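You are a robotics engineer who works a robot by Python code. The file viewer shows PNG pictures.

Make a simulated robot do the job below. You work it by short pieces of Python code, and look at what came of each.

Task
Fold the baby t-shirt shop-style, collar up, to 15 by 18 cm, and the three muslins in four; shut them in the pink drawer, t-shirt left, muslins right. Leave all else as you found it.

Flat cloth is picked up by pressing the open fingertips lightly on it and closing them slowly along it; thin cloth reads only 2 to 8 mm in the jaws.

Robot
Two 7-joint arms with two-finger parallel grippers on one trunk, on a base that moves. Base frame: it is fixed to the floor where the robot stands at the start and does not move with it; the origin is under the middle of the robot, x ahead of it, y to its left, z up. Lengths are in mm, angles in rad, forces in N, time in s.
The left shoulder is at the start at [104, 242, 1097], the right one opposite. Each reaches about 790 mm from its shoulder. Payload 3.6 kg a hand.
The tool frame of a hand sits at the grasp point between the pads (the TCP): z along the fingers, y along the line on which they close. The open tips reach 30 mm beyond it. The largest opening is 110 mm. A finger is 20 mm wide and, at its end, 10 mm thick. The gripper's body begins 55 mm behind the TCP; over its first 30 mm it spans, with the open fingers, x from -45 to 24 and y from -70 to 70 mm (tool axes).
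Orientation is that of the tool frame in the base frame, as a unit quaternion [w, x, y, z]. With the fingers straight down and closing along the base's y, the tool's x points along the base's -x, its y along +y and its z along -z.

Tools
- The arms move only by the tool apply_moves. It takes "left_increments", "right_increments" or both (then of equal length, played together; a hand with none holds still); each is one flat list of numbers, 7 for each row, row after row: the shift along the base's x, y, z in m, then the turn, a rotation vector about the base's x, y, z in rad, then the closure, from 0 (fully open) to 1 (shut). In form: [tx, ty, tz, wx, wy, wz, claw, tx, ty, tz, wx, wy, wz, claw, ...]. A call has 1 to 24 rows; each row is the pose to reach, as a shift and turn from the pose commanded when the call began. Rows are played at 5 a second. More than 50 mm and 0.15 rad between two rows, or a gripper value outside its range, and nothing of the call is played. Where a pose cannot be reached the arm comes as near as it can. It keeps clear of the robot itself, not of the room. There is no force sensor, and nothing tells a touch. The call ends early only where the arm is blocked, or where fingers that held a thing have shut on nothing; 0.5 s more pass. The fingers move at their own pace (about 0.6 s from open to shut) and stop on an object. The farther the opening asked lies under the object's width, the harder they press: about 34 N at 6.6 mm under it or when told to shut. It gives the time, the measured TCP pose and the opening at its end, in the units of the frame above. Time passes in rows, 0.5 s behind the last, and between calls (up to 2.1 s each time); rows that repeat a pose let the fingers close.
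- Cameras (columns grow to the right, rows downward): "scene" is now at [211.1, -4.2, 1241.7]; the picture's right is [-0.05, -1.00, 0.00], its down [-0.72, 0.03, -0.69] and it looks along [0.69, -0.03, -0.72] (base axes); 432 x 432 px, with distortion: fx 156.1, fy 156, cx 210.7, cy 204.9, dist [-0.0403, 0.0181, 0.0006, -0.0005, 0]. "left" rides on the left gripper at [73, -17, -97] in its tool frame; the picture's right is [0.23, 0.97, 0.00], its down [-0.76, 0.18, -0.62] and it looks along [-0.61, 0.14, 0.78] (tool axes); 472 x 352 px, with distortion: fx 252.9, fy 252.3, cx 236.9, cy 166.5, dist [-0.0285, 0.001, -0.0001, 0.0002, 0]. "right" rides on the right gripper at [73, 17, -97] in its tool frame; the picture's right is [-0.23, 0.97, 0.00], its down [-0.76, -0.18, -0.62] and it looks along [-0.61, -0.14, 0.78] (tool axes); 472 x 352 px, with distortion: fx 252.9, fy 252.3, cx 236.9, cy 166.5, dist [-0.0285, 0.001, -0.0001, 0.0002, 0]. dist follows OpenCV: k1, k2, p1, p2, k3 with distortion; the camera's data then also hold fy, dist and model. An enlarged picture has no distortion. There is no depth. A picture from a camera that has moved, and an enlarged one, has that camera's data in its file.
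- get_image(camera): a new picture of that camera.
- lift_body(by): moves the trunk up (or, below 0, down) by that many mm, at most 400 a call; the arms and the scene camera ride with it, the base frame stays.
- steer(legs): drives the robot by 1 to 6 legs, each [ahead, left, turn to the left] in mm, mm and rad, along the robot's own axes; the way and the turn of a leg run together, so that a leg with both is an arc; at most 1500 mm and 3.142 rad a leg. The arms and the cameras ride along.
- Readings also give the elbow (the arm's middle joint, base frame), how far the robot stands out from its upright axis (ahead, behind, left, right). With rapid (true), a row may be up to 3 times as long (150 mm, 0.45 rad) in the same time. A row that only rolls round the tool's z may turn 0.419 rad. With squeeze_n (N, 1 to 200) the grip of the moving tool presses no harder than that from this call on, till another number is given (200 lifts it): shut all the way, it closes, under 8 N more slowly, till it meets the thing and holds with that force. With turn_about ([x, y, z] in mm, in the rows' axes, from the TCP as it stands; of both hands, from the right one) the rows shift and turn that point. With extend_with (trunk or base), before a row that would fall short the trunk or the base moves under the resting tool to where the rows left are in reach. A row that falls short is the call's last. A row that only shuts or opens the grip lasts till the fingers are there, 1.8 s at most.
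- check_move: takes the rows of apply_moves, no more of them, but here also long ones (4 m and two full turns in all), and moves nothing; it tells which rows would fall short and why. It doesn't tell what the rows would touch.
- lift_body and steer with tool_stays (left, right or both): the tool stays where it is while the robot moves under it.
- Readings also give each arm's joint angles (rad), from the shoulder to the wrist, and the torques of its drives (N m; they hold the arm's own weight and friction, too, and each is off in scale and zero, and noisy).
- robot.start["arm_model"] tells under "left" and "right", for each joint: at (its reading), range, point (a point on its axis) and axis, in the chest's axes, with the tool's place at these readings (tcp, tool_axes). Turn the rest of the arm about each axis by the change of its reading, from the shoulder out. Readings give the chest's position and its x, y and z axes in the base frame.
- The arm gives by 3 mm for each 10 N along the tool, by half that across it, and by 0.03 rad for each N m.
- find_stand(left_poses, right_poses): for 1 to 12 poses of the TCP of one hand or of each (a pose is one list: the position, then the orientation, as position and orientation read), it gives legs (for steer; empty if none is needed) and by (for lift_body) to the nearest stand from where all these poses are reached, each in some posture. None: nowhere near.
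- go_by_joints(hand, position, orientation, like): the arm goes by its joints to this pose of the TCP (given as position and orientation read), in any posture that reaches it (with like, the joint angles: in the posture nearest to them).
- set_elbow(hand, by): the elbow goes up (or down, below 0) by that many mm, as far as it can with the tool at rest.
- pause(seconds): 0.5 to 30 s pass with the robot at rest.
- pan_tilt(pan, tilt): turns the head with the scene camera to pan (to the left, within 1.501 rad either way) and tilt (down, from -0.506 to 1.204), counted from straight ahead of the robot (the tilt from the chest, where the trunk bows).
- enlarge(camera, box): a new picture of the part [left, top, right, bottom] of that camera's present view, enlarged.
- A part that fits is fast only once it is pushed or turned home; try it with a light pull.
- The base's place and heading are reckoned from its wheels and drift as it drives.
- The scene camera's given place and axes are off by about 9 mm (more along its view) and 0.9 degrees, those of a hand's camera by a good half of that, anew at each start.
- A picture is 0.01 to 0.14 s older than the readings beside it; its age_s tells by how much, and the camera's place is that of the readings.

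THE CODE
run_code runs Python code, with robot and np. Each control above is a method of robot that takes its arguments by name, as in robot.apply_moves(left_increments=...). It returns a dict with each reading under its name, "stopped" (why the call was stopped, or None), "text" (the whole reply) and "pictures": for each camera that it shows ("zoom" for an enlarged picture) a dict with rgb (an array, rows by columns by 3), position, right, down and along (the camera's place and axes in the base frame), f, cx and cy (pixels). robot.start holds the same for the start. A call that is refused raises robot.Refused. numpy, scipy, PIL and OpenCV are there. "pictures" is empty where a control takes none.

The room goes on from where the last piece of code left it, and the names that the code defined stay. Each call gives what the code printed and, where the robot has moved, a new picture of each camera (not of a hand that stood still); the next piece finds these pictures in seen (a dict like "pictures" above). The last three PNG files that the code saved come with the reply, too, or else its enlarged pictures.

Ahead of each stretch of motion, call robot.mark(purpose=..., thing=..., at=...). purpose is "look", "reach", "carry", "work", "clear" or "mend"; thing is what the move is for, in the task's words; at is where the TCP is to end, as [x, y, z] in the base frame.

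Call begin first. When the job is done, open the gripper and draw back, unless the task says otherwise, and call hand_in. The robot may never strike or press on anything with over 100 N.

Request:
begin()

```text
The code runs in /workdir/runs/start0.
t: 0.0
left_position: [527.2, 207.3, 816.4]
left_orientation: [-0.002, -0.001, 1.0, 0.001]
left_width: 109.9
left_joint angles: [1.182, 0.644, -0.988, 1.728, 1.922, -2.262, 1.702]
left_joint torques: [14.35, 2.39, 6.33, 1.7, -0.03, -0.01, -0.09]
left_elbow: [326.8, 410.1, 954.9]
right_position: [457.4, -229.8, 917.1]
right_orientation: [-0.002, -0.002, 1.0, 0.0]
right_width: 109.9
right_joint angles: [1.878, 0.948, -1.618, 2.084, -2.136, 1.895, -2.621]
right_joint torques: [12.75, -0.01, 4.13, -0.2, -0.04, 0.0, 0.11]
right_elbow: [309.0, -478.0, 1109.9]
trunk travel left (down, up): [-215.0, 549.0]
robot x, y, heading: [-0.0, -0.7, -0.002]
stands out: [580.0, 270.0, 490.0, 540.0]
chest position: [85.2, -0.0, 1101.3]
chest axes: [[0.972, 0.0, -0.2352], [0.0, 1.0, 0.0], [0.2352, 0.0, 0.972]]
head pan, tilt: [-0.047, 0.805]
at 0 s; pictures: scene, right, left
```

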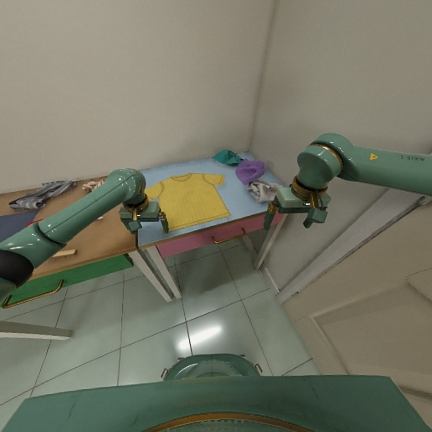

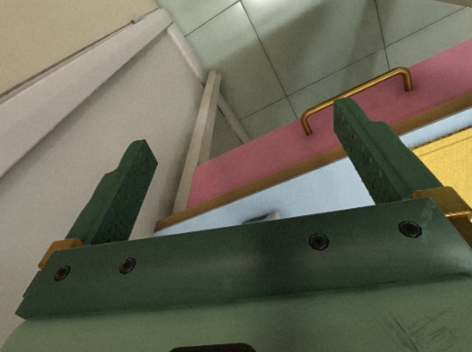

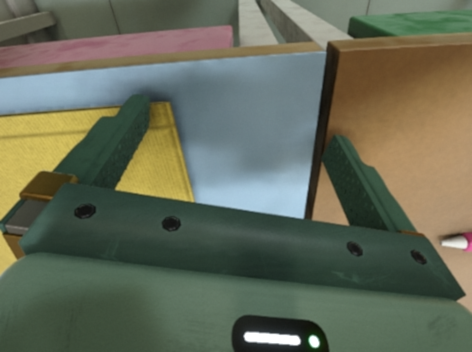

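```python
import json
print(robot.start.keys())
for k,v in robot.start.items():
    if k not in ('pictures','text'): print(k, v)
for k,p in robot.start['pictures'].items():
    print(k,{a:b for a,b in p.items() if a!='rgb'})
r=robot.enlarge(camera='scene',box=[130,130,300,300])
print({a:b for a,b in r['pictures']['zoom'].items() if a!='rgb'})
r=robot.enlarge(camera='scene',box=[205,135,295,225])
r=robot.enlarge(camera='scene',box=[0,130,170,300])
```

```text
dict_keys(['stopped', 'text', 't', 'left_position', 'left_orientation', 'left_width', 'left_joint angles', 'left_joint torques', 'left_elbow', 'right_position', 'right_orientation', 'right_width', 'right_joint angles', 'right_joint torques', 'right_elbow', 'trunk travel left (down, up)', 'robot x, y, heading', 'stands out', 'chest position', 'chest axes', 'head pan, tilt', 'pictures', 'arm_model'])
stopped None
t 0.0
left_position [527.2, 207.3, 816.4]
left_orientation [-0.002, -0.001, 1.0, 0.001]
left_width 109.9
left_joint angles [1.182, 0.644, -0.988, 1.728, 1.922, -2.262, 1.702]
left_joint torques [14.35, 2.39, 6.33, 1.7, -0.03, -0.01, -0.09]
left_elbow [326.8, 410.1, 954.9]
right_position [457.4, -229.8, 917.1]
right_orientation [-0.002, -0.002, 1.0, 0.0]
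right_width 109.9
right_joint angles [1.878, 0.948, -1.618, 2.084, -2.136, 1.895, -2.621]
right_joint torques [12.75, -0.01, 4.13, -0.2, -0.04, 0.0, 0.11]
right_elbow [309.0, -478.0, 1109.9]
trunk travel left (down, up) [-215.0, 549.0]
robot x, y, heading [-0.0, -0.7, -0.002]
stands out [580.0, 270.0, 490.0, 540.0]
chest position [85.2, -0.0, 1101.3]
chest axes [[0.972, 0.0, -0.2352], [0.0, 1.0, 0.0], [0.2352, 0.0, 0.972]]
head pan, tilt [-0.047, 0.805]
arm_model {'left': {'at': [1.18211, 0.64455, -0.98751, 1.72788, 1.92161, -2.26107, 1.701], 'range': [[-1.15192, 2.96706], [-0.40143, 2.56563], [-2.56563, 2.56563], [0.03491, 2.51327], [-2.86234, 2.86234], [-2.86234, 2.86234], [-3.00197, 3.00197]], 'point': [[19.2, 173.7, 0.1], [19.2, 241.7, 0.1], [88.5, 298.0, -28.2], [269.7, 409.8, -84.9], [344.6, 354.6, -58.7], [452.1, 207.2, 12.5], [464.8, 207.2, -41.0]], 'axis': [[0.0, -1.0, 0.0], [0.3784, 0.0, 0.9256], [-0.7399, -0.6009, 0.3025], [-0.0095, -0.4402, -0.8978], [-0.5486, 0.753, -0.3634], [-0.9514, 0.11, 0.2877], [-0.2317, -0.0012, 0.9728]], 'slides': [False, False, False, False, False, False, False], 'tcp': [496.1, 207.4, -172.3], 'tool_axes': [[-0.9728, -0.0021, -0.2317], [-0.0024, 1.0, 0.0007], [0.2317, 0.0012, -0.9728]]}, 'right': {'at': [1.87797, 0.94841, -1.61879, 2.08322, -2.13681, 1.89613, -2.62079], 'range': [[-1.15192, 2.96706], [-0.40143, 2.56563], [-2.56563, 2.56563], [0.03491, 2.51327], [-2.86234, 2.86234], [-2.86234, 2.86234], [-3.00197, 3.00197]], 'point': [[19.2, -173.7, 0.1], [19.2, -241.7, 0.1], [71.2, -317.7, 16.7], [215.5, -478.2, 61.1], [279.1, -407.1, 76.5], [360.3, -229.6, 93.7], [373.0, -229.7, 40.3]], 'axis': [[0.0, -1.0, 0.0], [0.303, 0.0, -0.953], [0.5555, -0.8125, 0.1766], [-0.2655, 0.028, 0.9637], [0.4143, 0.9059, 0.0879], [-0.3058, 0.749, -0.5878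], [0.2326, -0.0005, -0.9726]], 'slides': [False, False, False, False, False, False, False], 'tcp': [404.4, -229.7, -91.0], 'tool_axes': [[-0.9726, -0.0043, -0.2326], [-0.0041, 1.0, -0.0015], [0.2326, -0.0005, -0.9726]]}}
scene {'position': array([ 211.1,   -4.2, 1241.7]), 'right': array([-0.0463, -0.9989,  0.    ]), 'down': array([-0.7205,  0.0334, -0.6927]), 'along': array([ 0.6919, -0.0321, -0.7213]), 'f': 156.1, 'cx': 210.7, 'cy': 204.9, 'fy': 156.0, 'dist': array([-0.0403,  0.0181,  0.0006, -0.0005,  0.    ]), 'model': 'radial', 'age_s': 0.037}
right {'position': array([ 385.4, -214. , 1014.2]), 'right': array([ 0.2233,  0.9747, -0.0017]), 'down': array([ 0.7633, -0.1738,  0.6223]), 'along': array([ 0.6062, -0.1402, -0.7828]), 'f': 252.9, 'cx': 236.9, 'cy': 166.5, 'fy': 252.3, 'dist': array([-0.0285,  0.001 , -0.0001,  0.0002,  0.    ]), 'model': 'radial', 'age_s': 0.019}
left {'position': array([455.7, 189.9, 912.9]), 'right': array([-2.290e-01,  9.735e-01,  9.000e-04]), 'down': array([0.7627, 0.1789, 0.6216]), 'along': array([ 0.605 ,  0.143 , -0.7833]), 'f': 252.9, 'cx': 236.9, 'cy': 166.5, 'fy': 252.3, 'dist': array([-0.0285,  0.001 , -0.0001,  0.0002,  0.    ]), 'model': 'radial', 'age_s': 0.021}
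{'position': array([ 211.1,   -4.2, 1241.7]), 'right': array([-0.0463, -0.9989,  0.    ]), 'down': array([-0.7205,  0.0334, -0.6927]), 'along': array([ 0.6919, -0.0321, -0.7213]), 'f': 388.9, 'cx': 204.5, 'cy': 190.2, 'age_s': 0.037}
at 0 s; pictures: 002_zoom.png, 003_zoom.png, 004_zoom.png
```

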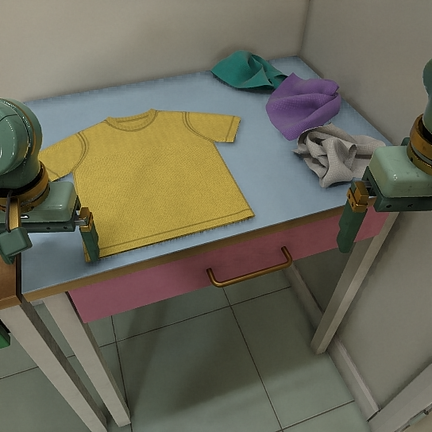

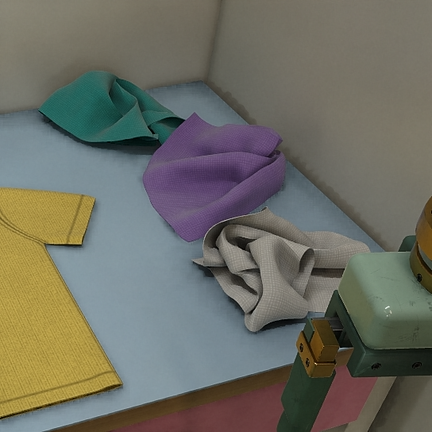

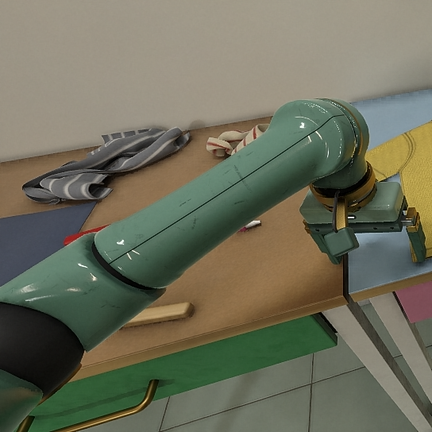

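```python
import cv2
from PIL import Image
from scipy.spatial.transform import Rotation as Rot
def ray(p,u,v):
    x=(u-p['cx'])/p['f']; y=(v-p['cy'])/p.get('fy',p['f'])
    if 'dist' in p and p['dist'] is not None:
        K=np.eye(3)
        q=cv2.undistortPointsIter(np.array([[[x,y]]],float),K,np.array(p['dist'],float),None,None,(cv2.TERM_CRITERIA_COUNT|cv2.TERM_CRITERIA_EPS,50,1e-9))[0,0]
        x,y=q
    d=p['along']+x*p['right']+y*p['down']
    return np.array(p['position'],float),d/np.linalg.norm(d)
def onz(p,u,v,z):
    o,d=ray(p,u,v); return o+d*(z-o[2])/d[2]
def proj(p,P):
    P=np.atleast_2d(np.array(P,float))-p['position']
    z=P@p['along']; x=P@p['right']/z; y=P@p['down']/z
    if 'dist' in p and p['dist'] is not None:
        k1,k2,p1,p2,k3=p['dist']; r2=x*x+y*y; s=1+k1*r2+k2*r2**2+k3*r2**3
        x,y=x*s+2*p1*x*y+p2*(r2+2*x*x), y*s+p1*(r2+2*y*y)+2*p2*x*y
    return np.stack([p['cx']+p['f']*x,p['cy']+p.get('fy',p['f'])*y],-1)
def tri(obs):
    A=np.zeros((3,3));b=np.zeros(3);R=[]
    for p,u,v in obs:
        o,d=ray(p,u,v);M=np.eye(3)-np.outer(d,d);A+=M;b+=M@o;R.append((o,M))
    X=np.linalg.solve(A,b)
    return X.round(1),[round(float(np.linalg.norm(M@(X-o))),1) for o,M in R]
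def zoom(cam,box):
    return robot.enlarge(camera=cam,box=[int(b) for b in box])['pictures']['zoom']
def save(p,name,s=2):
    im=p['rgb'] if isinstance(p,dict) else p
    Image.fromarray(im).resize((int(im.shape[1]*s),int(im.shape[0]*s)),Image.LANCZOS).save(name)
S0=robot.start['pictures']
z1=zoom('scene',[130,200,202,272]); save(z1,'a.png')
save(S0['left'],'b.png'); save(S0['right'],'c.png')
```

```text
at 0 s; pictures: a.png, b.png, c.png
```

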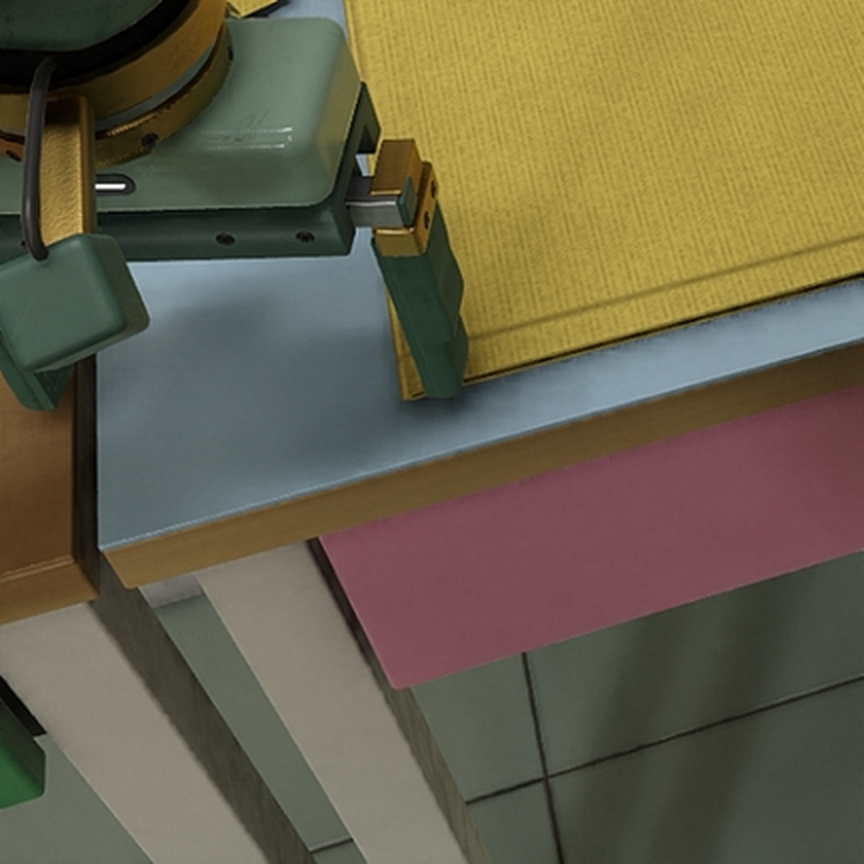

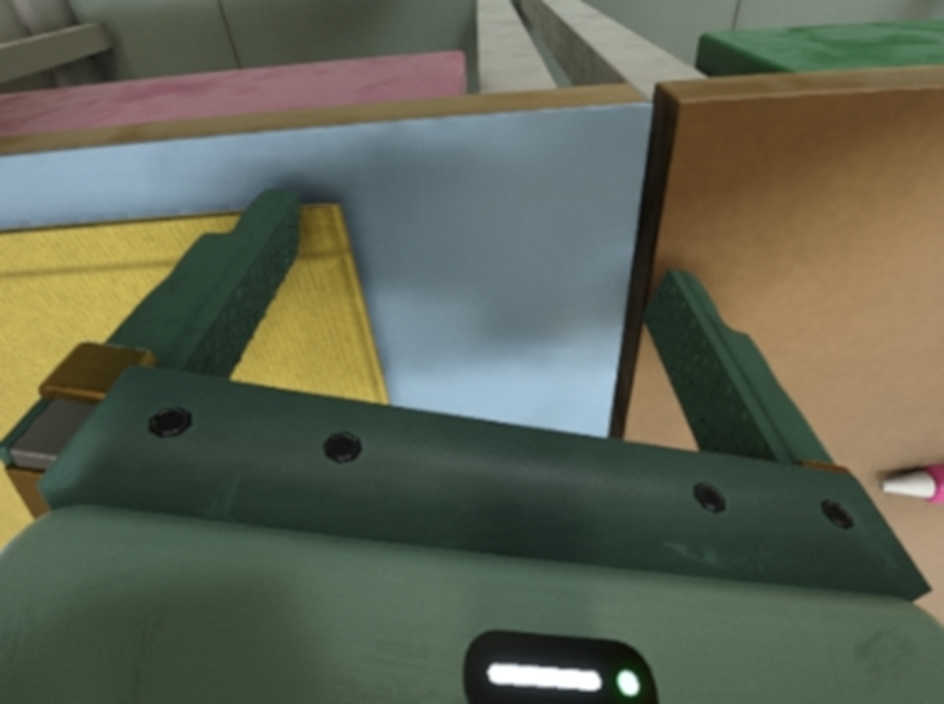

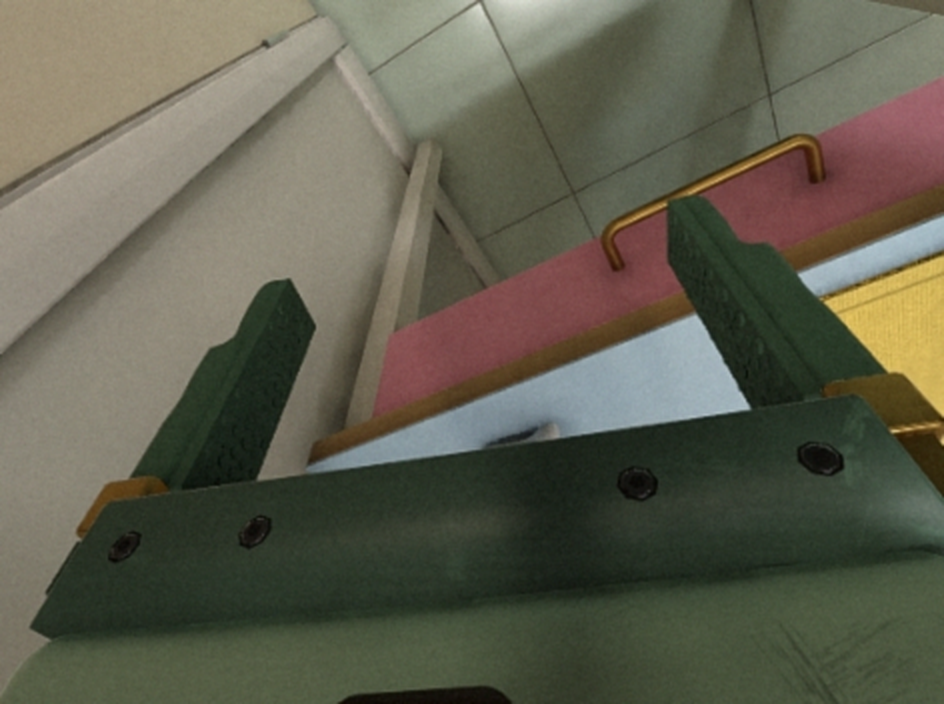

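```python
L=S0['left'];R_=S0['right']
print('table corner',tri([(z1,100/2,549/2),(L,651/2,104/2)]))
print('shirt corner',tri([(z1,402/2,401/2),(L,340/2,203/2)]))
print('drawer bottom left corner',tri([(z1,393/2,689/2),(L,463/2,51/2)]))
z2=zoom('scene',[200,205,272,277]); save(z2,'a.png')
z3=zoom('scene',[130,130,300,300])
for z in (740,750,760,770):
    print(z,[onz(z3,u,v,z).round(0) for u,v in [(22,293),(254,216),(300,57),(24,102)]])
```

```text
table corner (array([479.8, 234.1, 775. ]), [7.8, 7.8])
shirt corner (array([542.5, 159.9, 744.7]), [3.1, 3.1])
drawer bottom left corner (array([507.6, 190.4, 614.9]), [6.8, 6.8])
740 [array([501., 243., 740.]), array([ 628., -107.,  740.]), array([1172., -304.,  740.]), array([991., 373., 740.])]
750 [array([496., 238., 750.]), array([ 620., -105.,  750.]), array([1153., -298.,  750.]), array([975., 365., 750.])]
760 [array([490., 233., 760.]), array([ 612., -103.,  760.]), array([1134., -292.,  760.]), array([960., 358., 760.])]
770 [array([484., 228., 770.]), array([ 603., -101.,  770.]), array([1115., -286.,  770.]), array([944., 350., 770.])]
at 0 s; pictures: a.png
```

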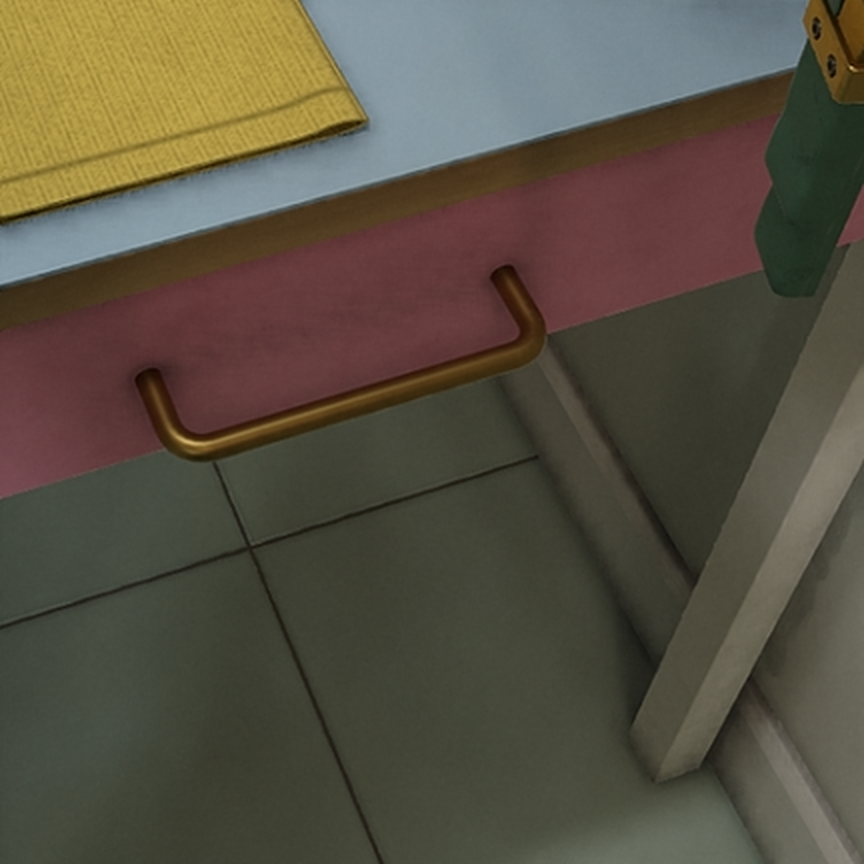

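```python
print('handle L root',tri([(z2,148/2,376/2),(R_,817/2,179/2)]))
print('handle R root',tri([(z2,503/2,272/2),(R_,618/2,266/2)]))
print('leg foot',tri([(z2,655/2,781/2),(R_,432/2,142/2)]))
print('tile x',tri([(z2,251/2,546/2),(R_,574/2,192/2)]), onz(z2,251/2,546/2,0), onz(R_,574/2,192/2,0))
for z in (740,750,760):
    a=onz(z1,50,549/2,z); b=onz(z2,795/2,69/2,z); c=onz(z2,0,286/2,z)
    print(z,a.round(),c.round(),b.round(),np.arctan2(b[0]-a[0],-(b[1]-a[1])))
    print('  L',onz(L,651/2,104/2,z).round(),onz(L,0,155/2,z).round(),onz(L,170,101.5,z).round(),' R',onz(R_,306/2,466/2,z).round(),onz(R_,694/2,314/2,z).round(),onz(R_,943/2,214/2,z).round())
print(onz(z2,655/2,781/2,0), onz(z2,700/2,770/2,0),onz(z2,757/2,863/2,0),onz(z2,538/2,457/2,0))
sc=S0['scene']; save(sc,'a.png',2.4)
z4=zoom('scene',[216,100,432,316]);save(z4,'b.png')
z5=zoom('scene',[216,216,432,432]);save(z5,'c.png')
```

```text
handle L root (array([552.4, -27. , 701.8]), [0.4, 0.4])
handle R root (array([ 590.7, -155.5,  700.1]), [0.7, 0.7])
leg foot (array([ 673. , -370.3,    6.6]), [7.1, 7.1])
tile x (array([ 808. , -115.1,   82.9]), [1.8, 1.8]) [ 848.60884719 -123.48908338    0.        ] [ 847.82190963 -105.74735377    0.        ]
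740 [501. 243. 740.] [564.  21. 740.] [ 646. -267.  740.] 0.2774813978088535
  L [484. 256. 740.] [550.  42. 740.] [541. 160. 740.]  R [ 711. -441.  740.] [ 615. -114.  740.] [571.  29. 740.]
750 [495. 238. 750.] [557.  21. 750.] [ 637. -262.  750.] 0.2774813978088536
  L [482. 252. 750.] [544.  51. 750.] [537. 162. 750.]  R [ 700. -433.  750.] [ 606. -118.  750.] [565.  21. 750.]
760 [489. 233. 760.] [550.  20. 760.] [ 629. -256.  760.] 0.2774813978088538
  L [481. 248. 760.] [539.  59. 760.] [532. 164. 760.]  R [ 688. -425.  760.] [ 598. -122.  760.] [558.  12. 760.]
[ 668.79445484 -375.11640368    0.        ] [ 674.54505213 -406.7549817     0.        ] [ 614.34028264 -427.92598192    0.        ] [ 910.64475189 -345.7808187     0.        ]
at 0 s; pictures: a.png, b.png, c.png
```

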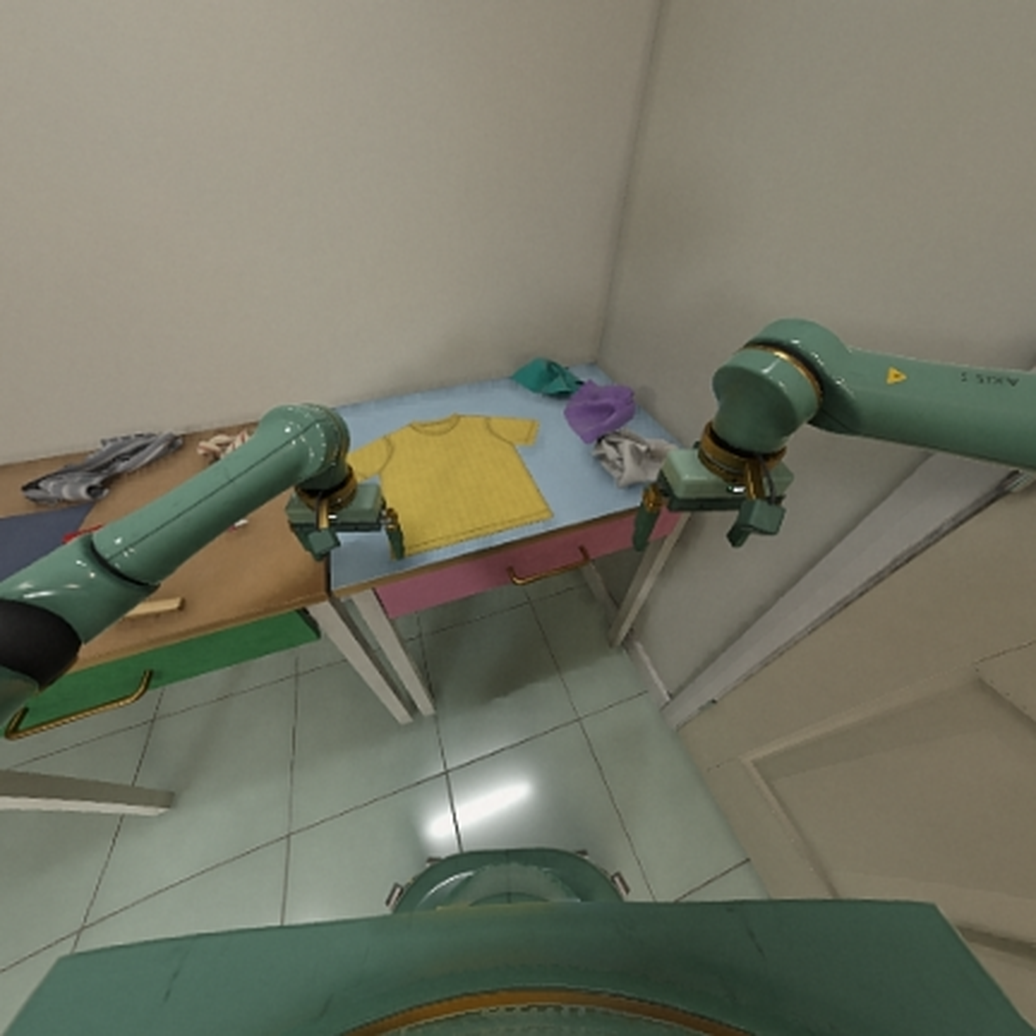

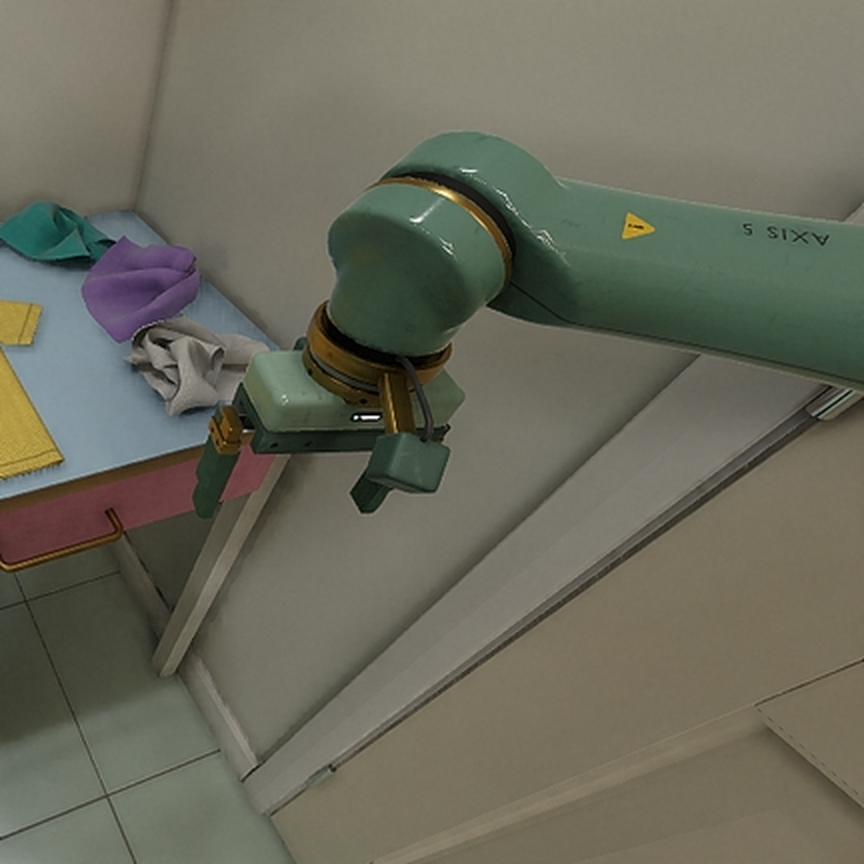

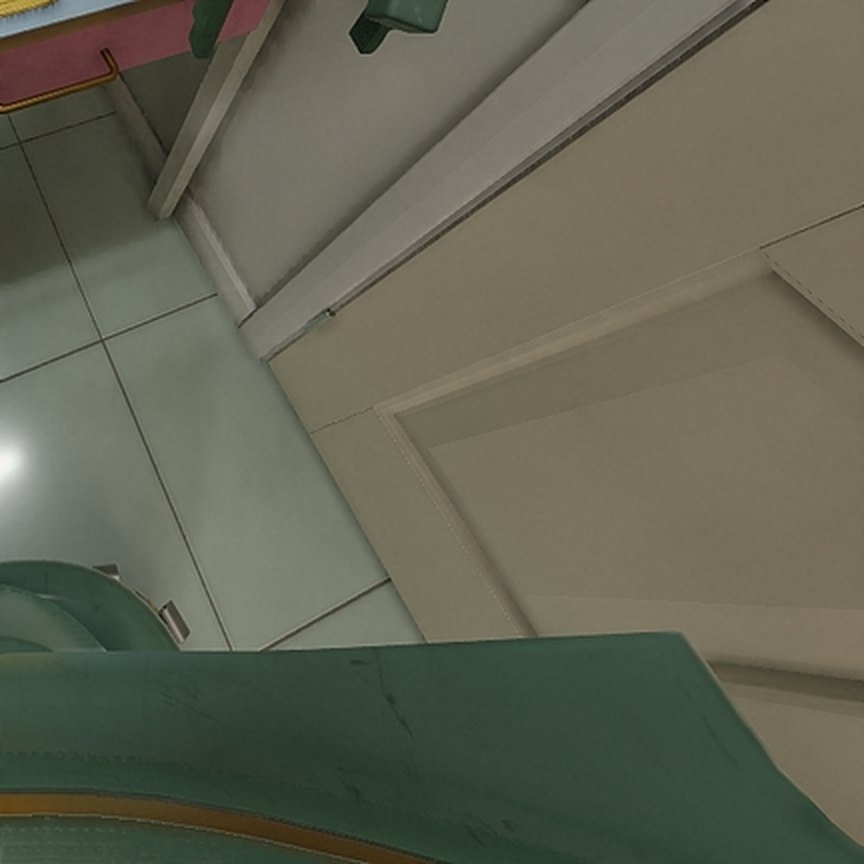

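```python
za=zoom('scene',[152,150,212,210]);save(za,'a.png')
zb=zoom('scene',[135,150,245,260]);save(zb,'b.png')
zc=zoom('scene',[210,138,282,210]);save(zc,'c.png')
```

```text
at 0 s; pictures: a.png, b.png, c.png
```

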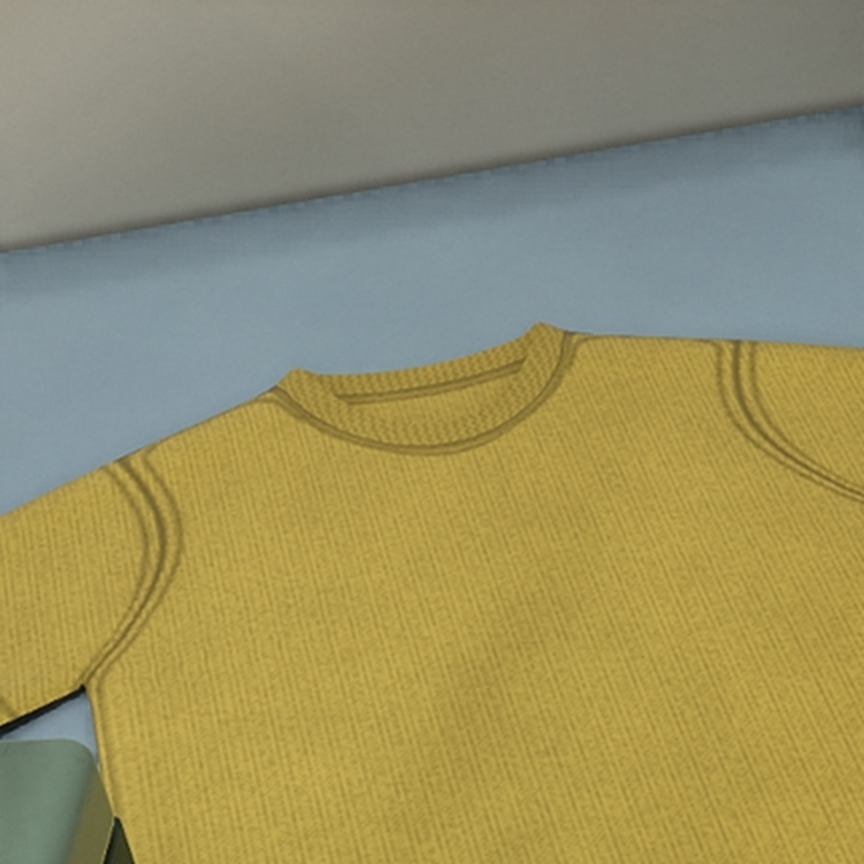

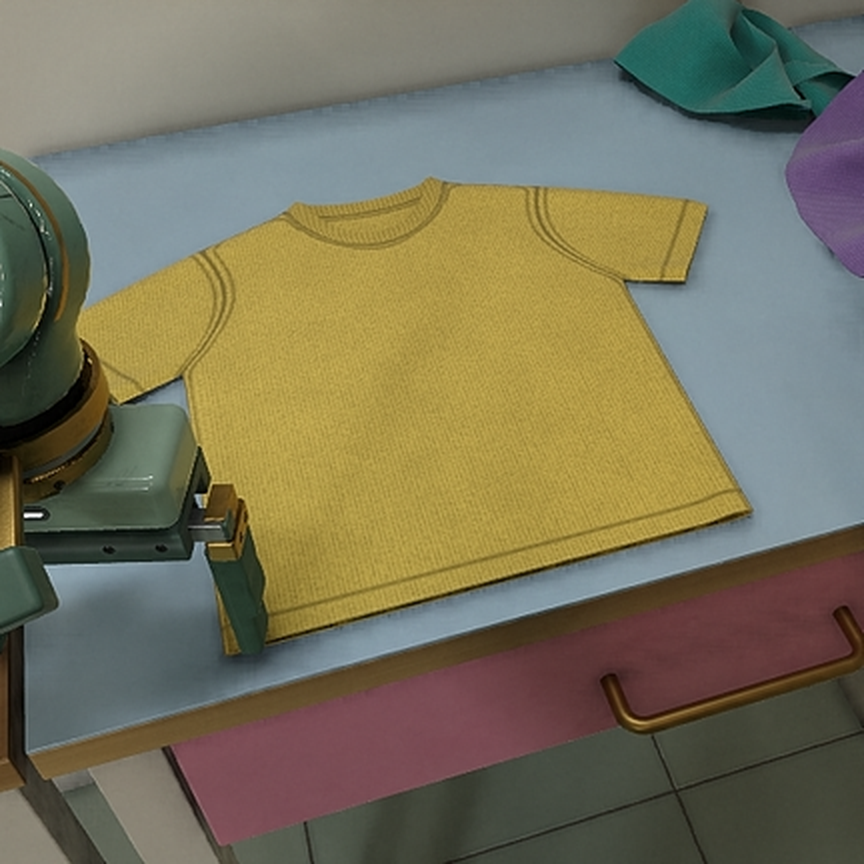

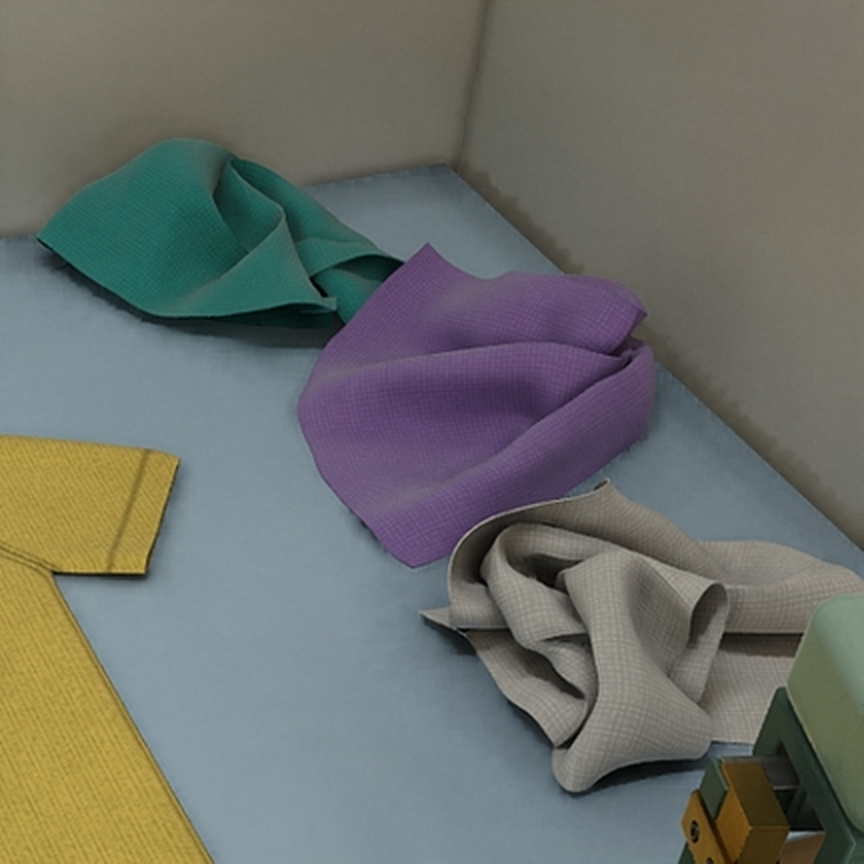

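```python
def qR(q): return Rot.from_quat([q[1],q[2],q[3],q[0]])
def toolpts(pos,q,pts): return np.array(pos)+qR(q).apply(np.array(pts,float))
st=robot.start
def fingerbox(w,s):
    return [[x,s*(w/2+dy),30] for x,dy in [(10,0),(10,10),(-10,10),(-10,0)]]
def overlay(p,polys,name,s=2,col=(255,0,0)):
    im=cv2.resize(p['rgb'],None,fx=s,fy=s,interpolation=cv2.INTER_CUBIC).copy()
    for P in polys:
        uv=(proj(p,P)+0.5)*s-0.5
        cv2.polylines(im,[np.round(uv*16).astype(np.int32)],True,col,1,cv2.LINE_AA,4)
    Image.fromarray(im).save(name)
pl=[toolpts(st['left_position'],st['left_orientation'],fingerbox(110,s)) for s in (1,-1)]
pr=[toolpts(st['right_position'],st['right_orientation'],fingerbox(110,s)) for s in (1,-1)]
overlay(z1,pl,'a.png')
z6=zoom('scene',[255,175,327,247]);overlay(z6,pr,'b.png')
overlay(L,pl,'c.png')
```

```text
at 0 s; pictures: a.png, b.png, c.png
```

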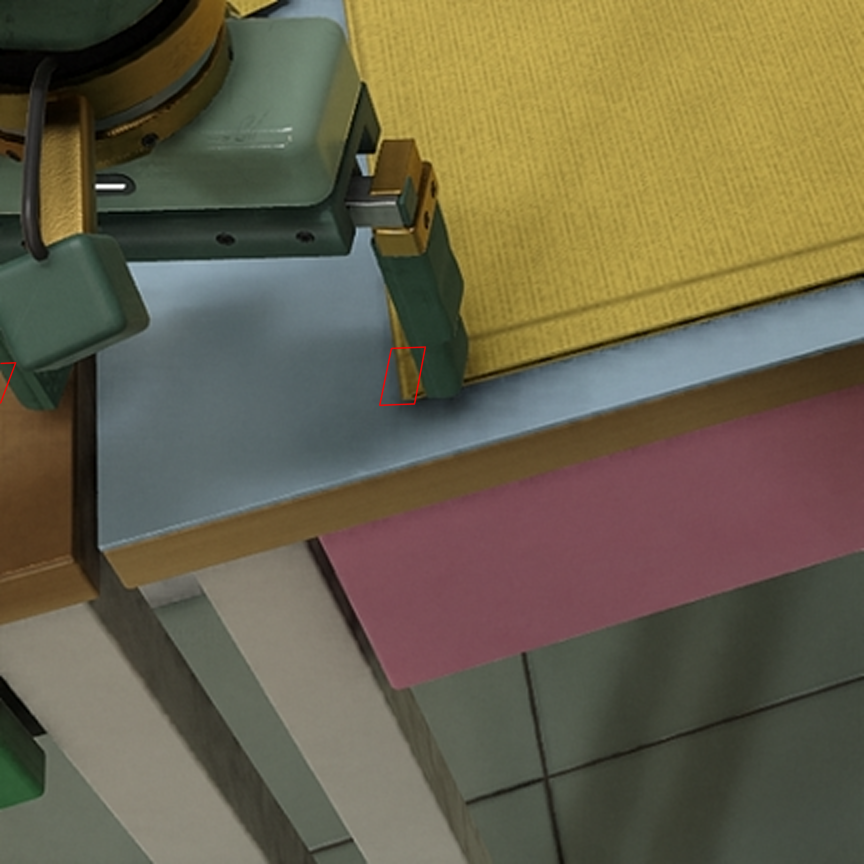

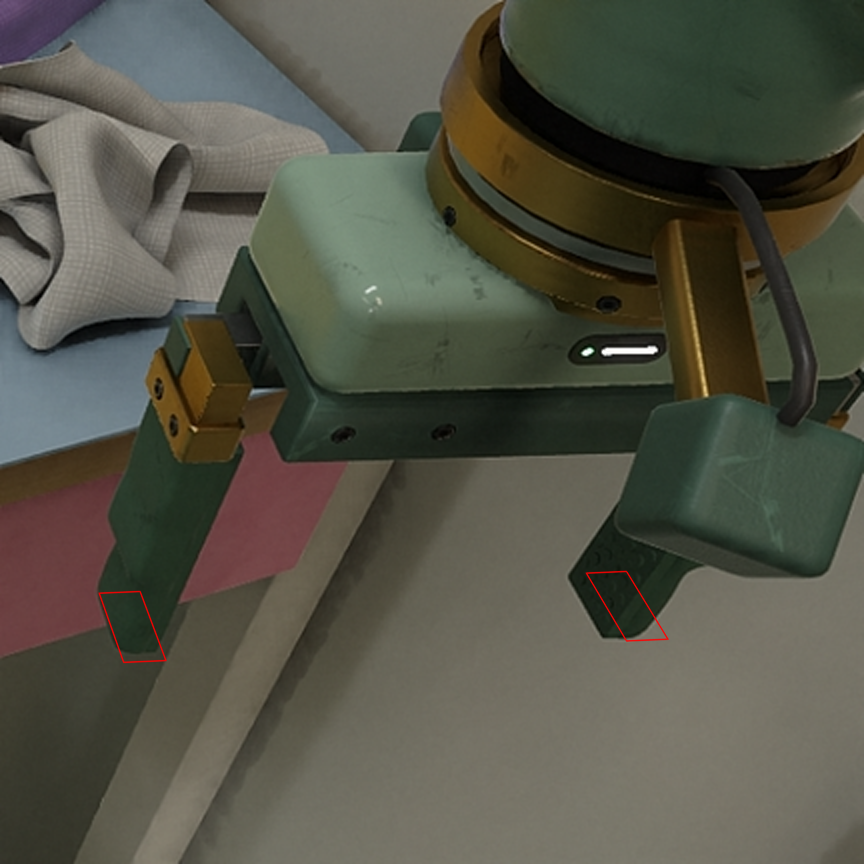

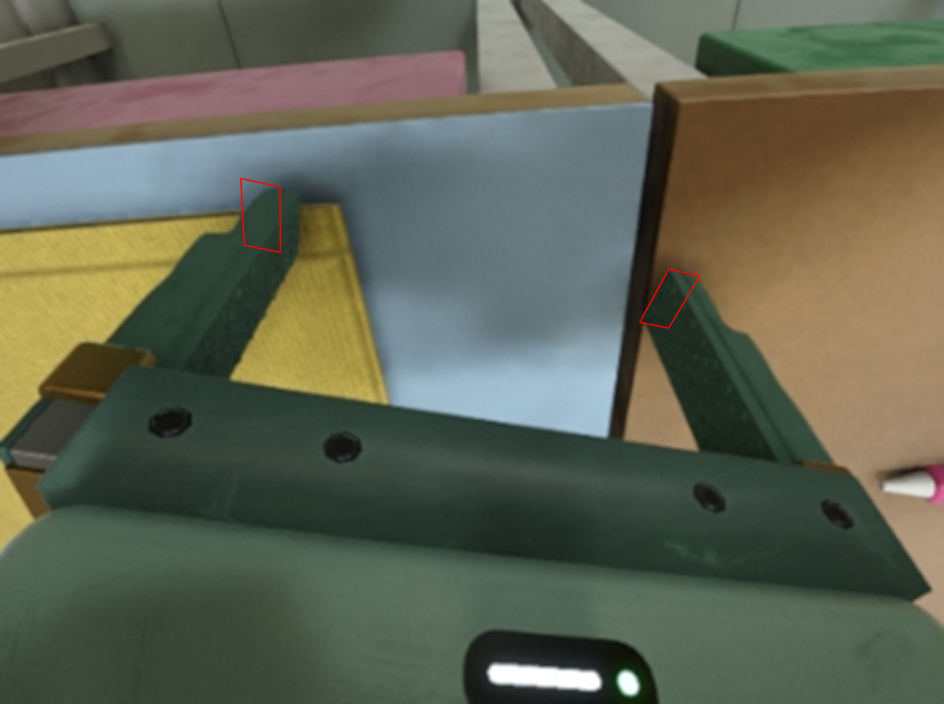

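```python
from scipy.optimize import least_squares
CAMS=['scene','left','right']
def corr(p,c):
    q=dict(p); B=np.stack([p['right'],p['down'],p['along']],1)
    U,_,Vt=np.linalg.svd(B); B=U@Vt
    B2=B@Rot.from_rotvec(c[3:6]).as_matrix()
    q['position']=np.array(p['position'])+B@c[:3]; q['right'],q['down'],q['along']=B2.T
    return q
def px(U,V,s=2): return ((U+.5)/s-.5,(V+.5)/s-.5)
TOOL=[]  # cam, pic, handkey, name, uv, sigma
WORLD=[]
HP={'L0':(st['left_position'],st['left_orientation']),'R0':(st['right_position'],st['right_orientation'])}
def T(cam,p,h,n,U,V,sg=1.): TOOL.append((cam,p,h,n,px(U,V),sg))
def W(cam,p,n,U,V,sg=1.): WORLD.append((cam,p,n,px(U,V),sg))
for n,U,V in [('s-1',170,422),('s-2',342,446),('s+2',709,497),('s+1',837,514),((10,-55,30),299,194),((-10,-55,30),297,255),((10,55,30),668,270),((-10,55,30),645,320)]: T('left',L,'L0',n,U,V)
for n,U,V in [('s-1',124,546),('s-2',254,531),('s+2',637,483),('s+1',820,458),((10,-55,30),290,279),((-10,-55,30),316,326),((10,55,30),667,203),((-10,55,30),668,258)]: T('right',R_,'R0',n,U,V)
for n,U,V in [('s-1',305,237),('s-2',226,239),((10,-55,30),424,396),((10,55,30),55,408)]: T('scene',z1,'L0',n,U,V,1.5)
for n,U,V in [('s+1',343,434),('s+2',443,432),((10,55,30),157,651),((10,-55,30),604,637),((-10,-55,30),568,577)]: T('scene',z6,'R0',n,U,V,1.5)
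W('scene',z1,'tc',100,549);W('left',L,'tc',651,104)
W('scene',z1,'sc',402,401);W('left',L,'sc',340,203)
W('scene',z1,'dc',393,689,2);W('left',L,'dc',463,51)
W('scene',z2,'hl',148,376,2);W('right',R_,'hl',817,179)
W('scene',z2,'hr',503,272,2);W('right',R_,'hr',618,266)
W('scene',z2,'tile',251,546);W('right',R_,'tile',574,192)
W('scene',z6,'dr',296,567,2);W('right',R_,'dr',391,332)
EDGE=[('scene',z1,px(100,549),'f'),('scene',z1,px(863,342),'f'),('scene',z2,px(0,286),'f'),('scene',z2,px(795,69),'f'),
('left',L,px(651,104),'f'),('left',L,px(0,155),'f'),('right',R_,px(306,466),'f'),('right',R_,px(694,314),'f'),('right',R_,px(943,214),'f'),
('scene',z1,px(100,549),'l'),('scene',z1,px(96,360),'l'),('left',L,px(608,436),'l'),('left',L,px(651,104),'l'),
('scene',za,px(0,251),'b'),('scene',za,px(863,104),'b'),('scene',zc,px(447,164),'b'),('scene',zc,px(447,164),'r'),('scene',zc,px(863,552),'r'),('right',R_,px(306,466),'r')]
names=sorted({w[2] for w in WORLD})
def unpack(x):
    C={c:x[6*i:6*i+6] for i,c in enumerate(CAMS)}
    H={h:x[18+3*i:21+3*i] for i,h in enumerate(HP)}; k=18+3*len(HP)
    s=x[k:k+4]; tb=x[k+4:k+10]; P={n:x[k+10+3*i:k+13+3*i] for i,n in enumerate(names)}
    return C,H,s,tb,P
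def cp(cam,p,C,H):
    q=corr(p,C[cam])
    if cam!='scene': q['position']=q['position']+H[cam[0].upper()+'0']
    return q
def res(x):
    C,H,s,tb,P=unpack(x); r=[]
    for c in CAMS:
        k=1 if c=='scene' else .6
        r+=list(C[c][:3]/(np.array([4.5,4.5,7])*k))+list(C[c][3:]/(0.009*k))
    for h in H: r+=list(H[h]/2.)
    for cam,p,h,n,uv,sg in TOOL:
        pt=n if not isinstance(n,str) else (s[0],(1 if n[1]=='+' else -1)*s[int(n[2])],s[3])
        X=toolpts(*HP[h],[pt])+H[h]
        r+=list((proj(cp(cam,p,C,H),X)[0]-uv)/sg)
    for cam,p,n,uv,sg in WORLD: r+=list((proj(cp(cam,p,C,H),P[n])[0]-uv)/sg)
    x0,y0,zt,th,Wd,Dp=tb
    r+=[(P['tile'][2])/1,(P['tc'][2]-zt)/.5,(P['sc'][2]-zt-2)/1.5,(P['hl'][2]-P['hr'][2])/.5,(P['dc'][2]-P['dr'][2])/1]
    for cam,p,uv,k in EDGE:
        X=onz(cp(cam,p,C,H),*uv,zt)-[x0,y0,0]; u=X[0]*np.cos(th)+X[1]*np.sin(th); v=-X[0]*np.sin(th)+X[1]*np.cos(th)
        r.append({'f':u,'l':v,'b':(u-Dp)/2,'r':(v+Wd)/1.5}[k]/1.0)
    return np.array(r)
x0=np.concatenate([np.zeros(18+6),[24,55,30,-62],[482,250,750,.29,710,490]]+[tri([(w[1],*w[3]) for w in WORLD if w[2]==n])[0] for n in names])
sol=least_squares(res,x0,x_scale='jac')
C,H,s_,tb,P=unpack(sol.x); np.set_printoptions(suppress=True,precision=3,linewidth=160)
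print(C,H,s_,tb,P,sep='\n'); print(sol.fun.round(1))
sd=np.sqrt(np.diag(np.linalg.inv(sol.jac.T@sol.jac))); print(unpack(sd)[3])
```

```text
{'scene': array([ -1.077,   2.228, -17.637,   0.007,  -0.011,  -0.009]), 'left': array([-2.143,  0.973, -6.694,  0.004, -0.005,  0.006]), 'right': array([ 1.003, -3.678, -3.286, -0.007, -0.004, -0.001])}
{'L0': array([-0.773, -1.137, -0.658]), 'R0': array([ 2.077,  0.864, -0.18 ])}
[ 22.541  45.541  25.032 -61.919]
[475.08  240.209 773.974   0.292 683.443 493.638]
{'dc': array([495.13 , 189.855, 639.85 ]), 'dr': array([ 658.87 , -359.244,  639.912]), 'hl': array([557.611, -19.997, 691.65 ]), 'hr': array([ 597.363, -153.012,  691.653]), 'sc': array([521.497, 160.866, 776.362]), 'tc': array([475.427, 239.874, 773.948]), 'tile': array([ 853.457, -111.057,    0.026])}
[-0.2  0.5 -2.5  0.8 -1.3 -1.  -0.8  0.4 -1.6  0.7 -1.   1.   0.4 -1.4 -0.8 -1.3 -0.7 -0.2 -0.4 -0.6 -0.3  1.   0.4 -0.1 -0.1 -0.4  0.2  0.3  0.3  0.4 -0.2
  0.3  0.  -0.5  0.6  0.1  0.7 -0.4 -1.6  0.2  0.1 -0.   0.  -0.  -0.  -0.1 -0.1 -0.1 -0.5 -0.7  0.4  1.2  0.5 -2.  -0.1  2.   0.2 -0.  -0.   0.   0.3  0.3
 -0.2 -0.1 -0.   0.4  0.   0.1  0.4  0.4  0.3  0.4 -0.1 -1.3 -0.2 -0.2 -0.1 -0.1  0.2  0.1  0.2  0.  -0.3 -0.  -0.2 -0.   0.   0.   0.   0.   0.   0.4  0.1
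  0.3 -0.1  0.2 -0.3  0.6 -0.5  0.7 -0.5  0.8  0.  -0.1  0.3 -0.  -0.1  0.1 -0.8  0.2 -0.3  0.3  0.1  0.1  0.4 -0.1 -0.5  0.2  0.7 -0.4  0.6  0.3 -0.9  0.6
 -0.6 -0. ]
[1.839 1.991 2.366 0.003 4.368 4.029]
at 0 s; pictures: none, as the robot has not moved
```

```python
TO=np.array([tb[0],tb[1],0.]); TH=tb[3]; ZT=tb[2]
def Rz(a): return Rot.from_rotvec([0,0,a])
def t2b(p):
    p=np.array(p,float); return Rz(TH).apply(p)+TO+np.array([0,0,ZT])
def b2t(p):
    return Rz(-TH).apply(np.array(p,float)-TO-np.array([0,0,ZT]))
def cc(cam,p):
    return corr(p,C[cam])
def zc_(cam,box): return cc(cam,zoom(cam,box))
def ont(p,U,V,h=0,s=2): return b2t(onz(p,*px(U,V,s),ZT+h)).round(1)
def topview(pics,ur=(-40,520),vr=(40,-720),h=2,sc=1.4,name='top.png',grid=50,marks=()):
    nu=int((ur[1]-ur[0])*sc); nv=int((vr[0]-vr[1])*sc)
    uu=ur[1]-(np.arange(nu)+.5)/sc; vv=vr[0]-(np.arange(nv)+.5)/sc
    Ug,Vg=np.meshgrid(uu,vv,indexing='ij')
    Pb=t2b(np.stack([Ug.ravel(),Vg.ravel(),np.full(Ug.size,h)],1))
    out=np.zeros((nu,nv,3),np.uint8)
    for p in pics:
        uv=proj(p,Pb).reshape(nu,nv,2).astype(np.float32); hh,ww=p['rgb'].shape[:2]
        front=((Pb-p['position'])@p['along']).reshape(nu,nv)>10
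        m=(uv[...,0]>=0)&(uv[...,0]<=ww-1)&(uv[...,1]>=0)&(uv[...,1]<=hh-1)&front
        im=cv2.remap(p['rgb'],uv[...,0],uv[...,1],cv2.INTER_CUBIC); out[m]=im[m]
    raw=out.copy()
    if grid:
        ov=out.copy()
        for u in np.arange(np.ceil(ur[0]/grid)*grid,ur[1],grid):
            y=int(round((ur[1]-u)*sc-.5)); cv2.line(ov,(0,y),(nv,y),(255,255,255),1); cv2.putText(out,str(int(u)),(2,y-2),0,.4,(255,0,0),1);cv2.putText(ov,str(int(u)),(2,y-2),0,.4,(255,0,0),1)
        for v in np.arange(np.ceil(vr[1]/grid)*grid,vr[0],grid):
            x=int(round((vr[0]-v)*sc-.5)); cv2.line(ov,(x,0),(x,nu),(255,255,255),1); cv2.putText(out,str(int(v)),(x+2,12),0,.4,(255,0,0),1);cv2.putText(ov,str(int(v)),(x+2,12),0,.4,(255,0,0),1)
        out=cv2.addWeighted(out,.72,ov,.28,0)
    for m in marks: cv2.circle(out,(int((vr[0]-m[1])*sc),int((ur[1]-m[0])*sc)),4,(255,0,0),1)
    if name: Image.fromarray(out).save(name)
    return raw
topview([cc('scene',p) for p in (sc,z3,zb,zc,z6,za)]);
zbc=cc('scene',zb)
for n,U,V in [('hemL',227,655),('hemR',752,513),('pitL',184,375),('pitR',624,280),('slR top',709,203),('slR bot',686,282),('slL bot',118,402),('neckL',295,204),('neckR',431,177),('shL',205,250),('shR',535,186)]: print(n,ont(zbc,U,V,3))
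for n in P: print(n,b2t(P[n]).round())
print('robot',b2t([0,0,0]),'elbowR',b2t(st['right_elbow']),b2t(st['left_position']),b2t(st['right_position']))
z5c=cc('scene',z5)
for U,V in [(172,217),(217,293),(238,326),(262,360),(272,362),(388,578),(425,641)]: print(b2t(onz(z5c,*px(U,V),0)).round())
```

```text
hemL [ 21.4 -90.4   3. ]
hemR [  22.6 -356.8    3. ]
pitL [223.  -89.4   3. ]
pitR [ 223.5 -358.2    3. ]
slR top [ 282.7 -439.8    3. ]
slR bot [ 209.2 -394.1    3. ]
slL bot [212.2 -52.1   3. ]
neckL [ 371.2 -176.     3. ]
neckR [ 372.9 -269.9    3. ]
shL [ 339.1 -113.3    3. ]
shR [ 339.4 -334.7    3. ]
dc [   5.  -54. -134.]
dr [   3. -627. -134.]
hl [   4. -273.  -82.]
hr [   4. -412.  -82.]
sc [ 22. -89.   2.]
tc [ 0. -0. -0.]
tile [ 261. -445. -774.]
robot [-524.161  -93.039 -773.974] elbowR [-366.094 -639.83   335.926] [ 40.419 -46.538  42.426] [-152.437 -444.954  143.126]
[  12. -676. -774.]
[-137. -681. -774.]
[-196. -686. -774.]
[-253. -694. -774.]
[-261. -709. -774.]
[-537. -699. -774.]
[-602. -701. -774.]
at 0 s; pictures: top.png
```

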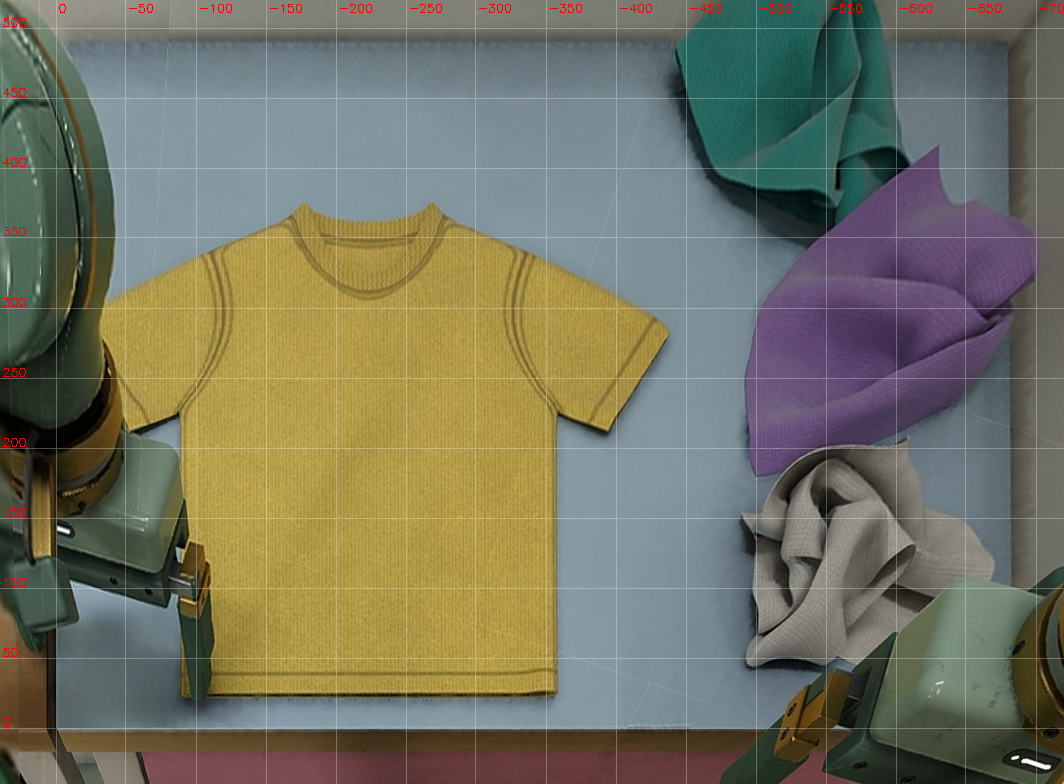

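```python
AM=st['arm_model']
def fk(hand,q):
    m=AM[hand]; R=np.eye(3); t=np.zeros(3); pts=[];axs=[]
    for i in range(7):
        a=R@np.array(m['axis'][i]); a/=np.linalg.norm(a); p=R@np.array(m['point'][i])+t
        pts.append(p);axs.append(a)
        Ri=Rot.from_rotvec(a*(q[i]-m['at'][i])).as_matrix()
        R=Ri@R; t=Ri@(t-p)+p
    return R@np.array(m['tcp'])+t, R@np.array(m['tool_axes']).T, np.array(pts),np.array(axs)
for h in ('left','right'):
    p,Rm,pts,axs=fk(h,np.zeros(7)); print(h,p.round(),Rm.round(2),pts.round(),axs.round(2),sep='\n')
r=robot.check_move(left_increments=[0.15,0,0.05,0,0,0,0]); print(r['text']); print(r.keys())
r=robot.check_move(left_increments=[0.35,0,0.0,0,0,0,0]); print(r['text'])
r=robot.check_move(left_increments=[0.25,0,0.0,0,0,0,0]); print(r['text'])
r=robot.find_stand(left_poses=[[800,207,816,0,0,1,0],[400,207,816,0,0,1,0]]); print(r['text'])
```

```text
left
[  20.  242. -790.]
[[-1. -0.  0.]
 [-0.  1.  0.]
 [-0.  0. -1.]]
[[  19.  174.    0.]
 [  19.  242.    0.]
 [  19.  242.  -94.]
 [  49.  242. -312.]
 [  20.  242. -404.]
 [  20.  242. -600.]
 [  20.  242. -655.]]
[[ 0.   -1.    0.  ]
 [ 1.    0.    0.  ]
 [-0.   -0.    1.  ]
 [-0.   -1.   -0.  ]
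 [-0.   -0.    1.  ]
 [-0.   -0.87  0.5 ]
 [-0.   -0.    1.  ]]
right
[  20. -242. -790.]
[[-1.  0.  0.]
 [ 0.  1. -0.]
 [-0. -0. -1.]]
[[  19. -174.    0.]
 [  19. -242.    0.]
 [  19. -242.  -93.]
 [  49. -242. -312.]
 [  19. -242. -404.]
 [  20. -242. -600.]
 [  20. -242. -655.]]
[[ 0.   -1.    0.  ]
 [-1.    0.   -0.  ]
 [ 0.   -0.   -1.  ]
 [ 0.   -1.    0.  ]
 [ 0.   -0.   -1.  ]
 [ 0.   -0.87 -0.5 ]
 [ 0.   -0.   -1.  ]]
every row is in reach
dict_keys(['stopped', 'text', 'every row is in reach', 'pictures'])
left hand would fall short: row 1 (row 1: the arm is stretched; short by 180.0 mm and 0.0 rad; no clear posture reaches the last pose from here; it does with the base 200.0 mm ahead and 0.0 to the left and the trunk moved by -150.0; with extend_with the robot looks for a place from which the rows are in reach)
left hand would fall short: row 1 (row 1: the arm is stretched; short by 80.0 mm and 0.0 rad; the last pose is in reach with the trunk moved by -200.0 mm; with extend_with the robot looks for a place from which the rows are in reach)
legs: [[225.0, -225.0, 0.0], [0.0, 0.0, -0.262]]
by: 0.0
at 0 s; pictures: scene
```

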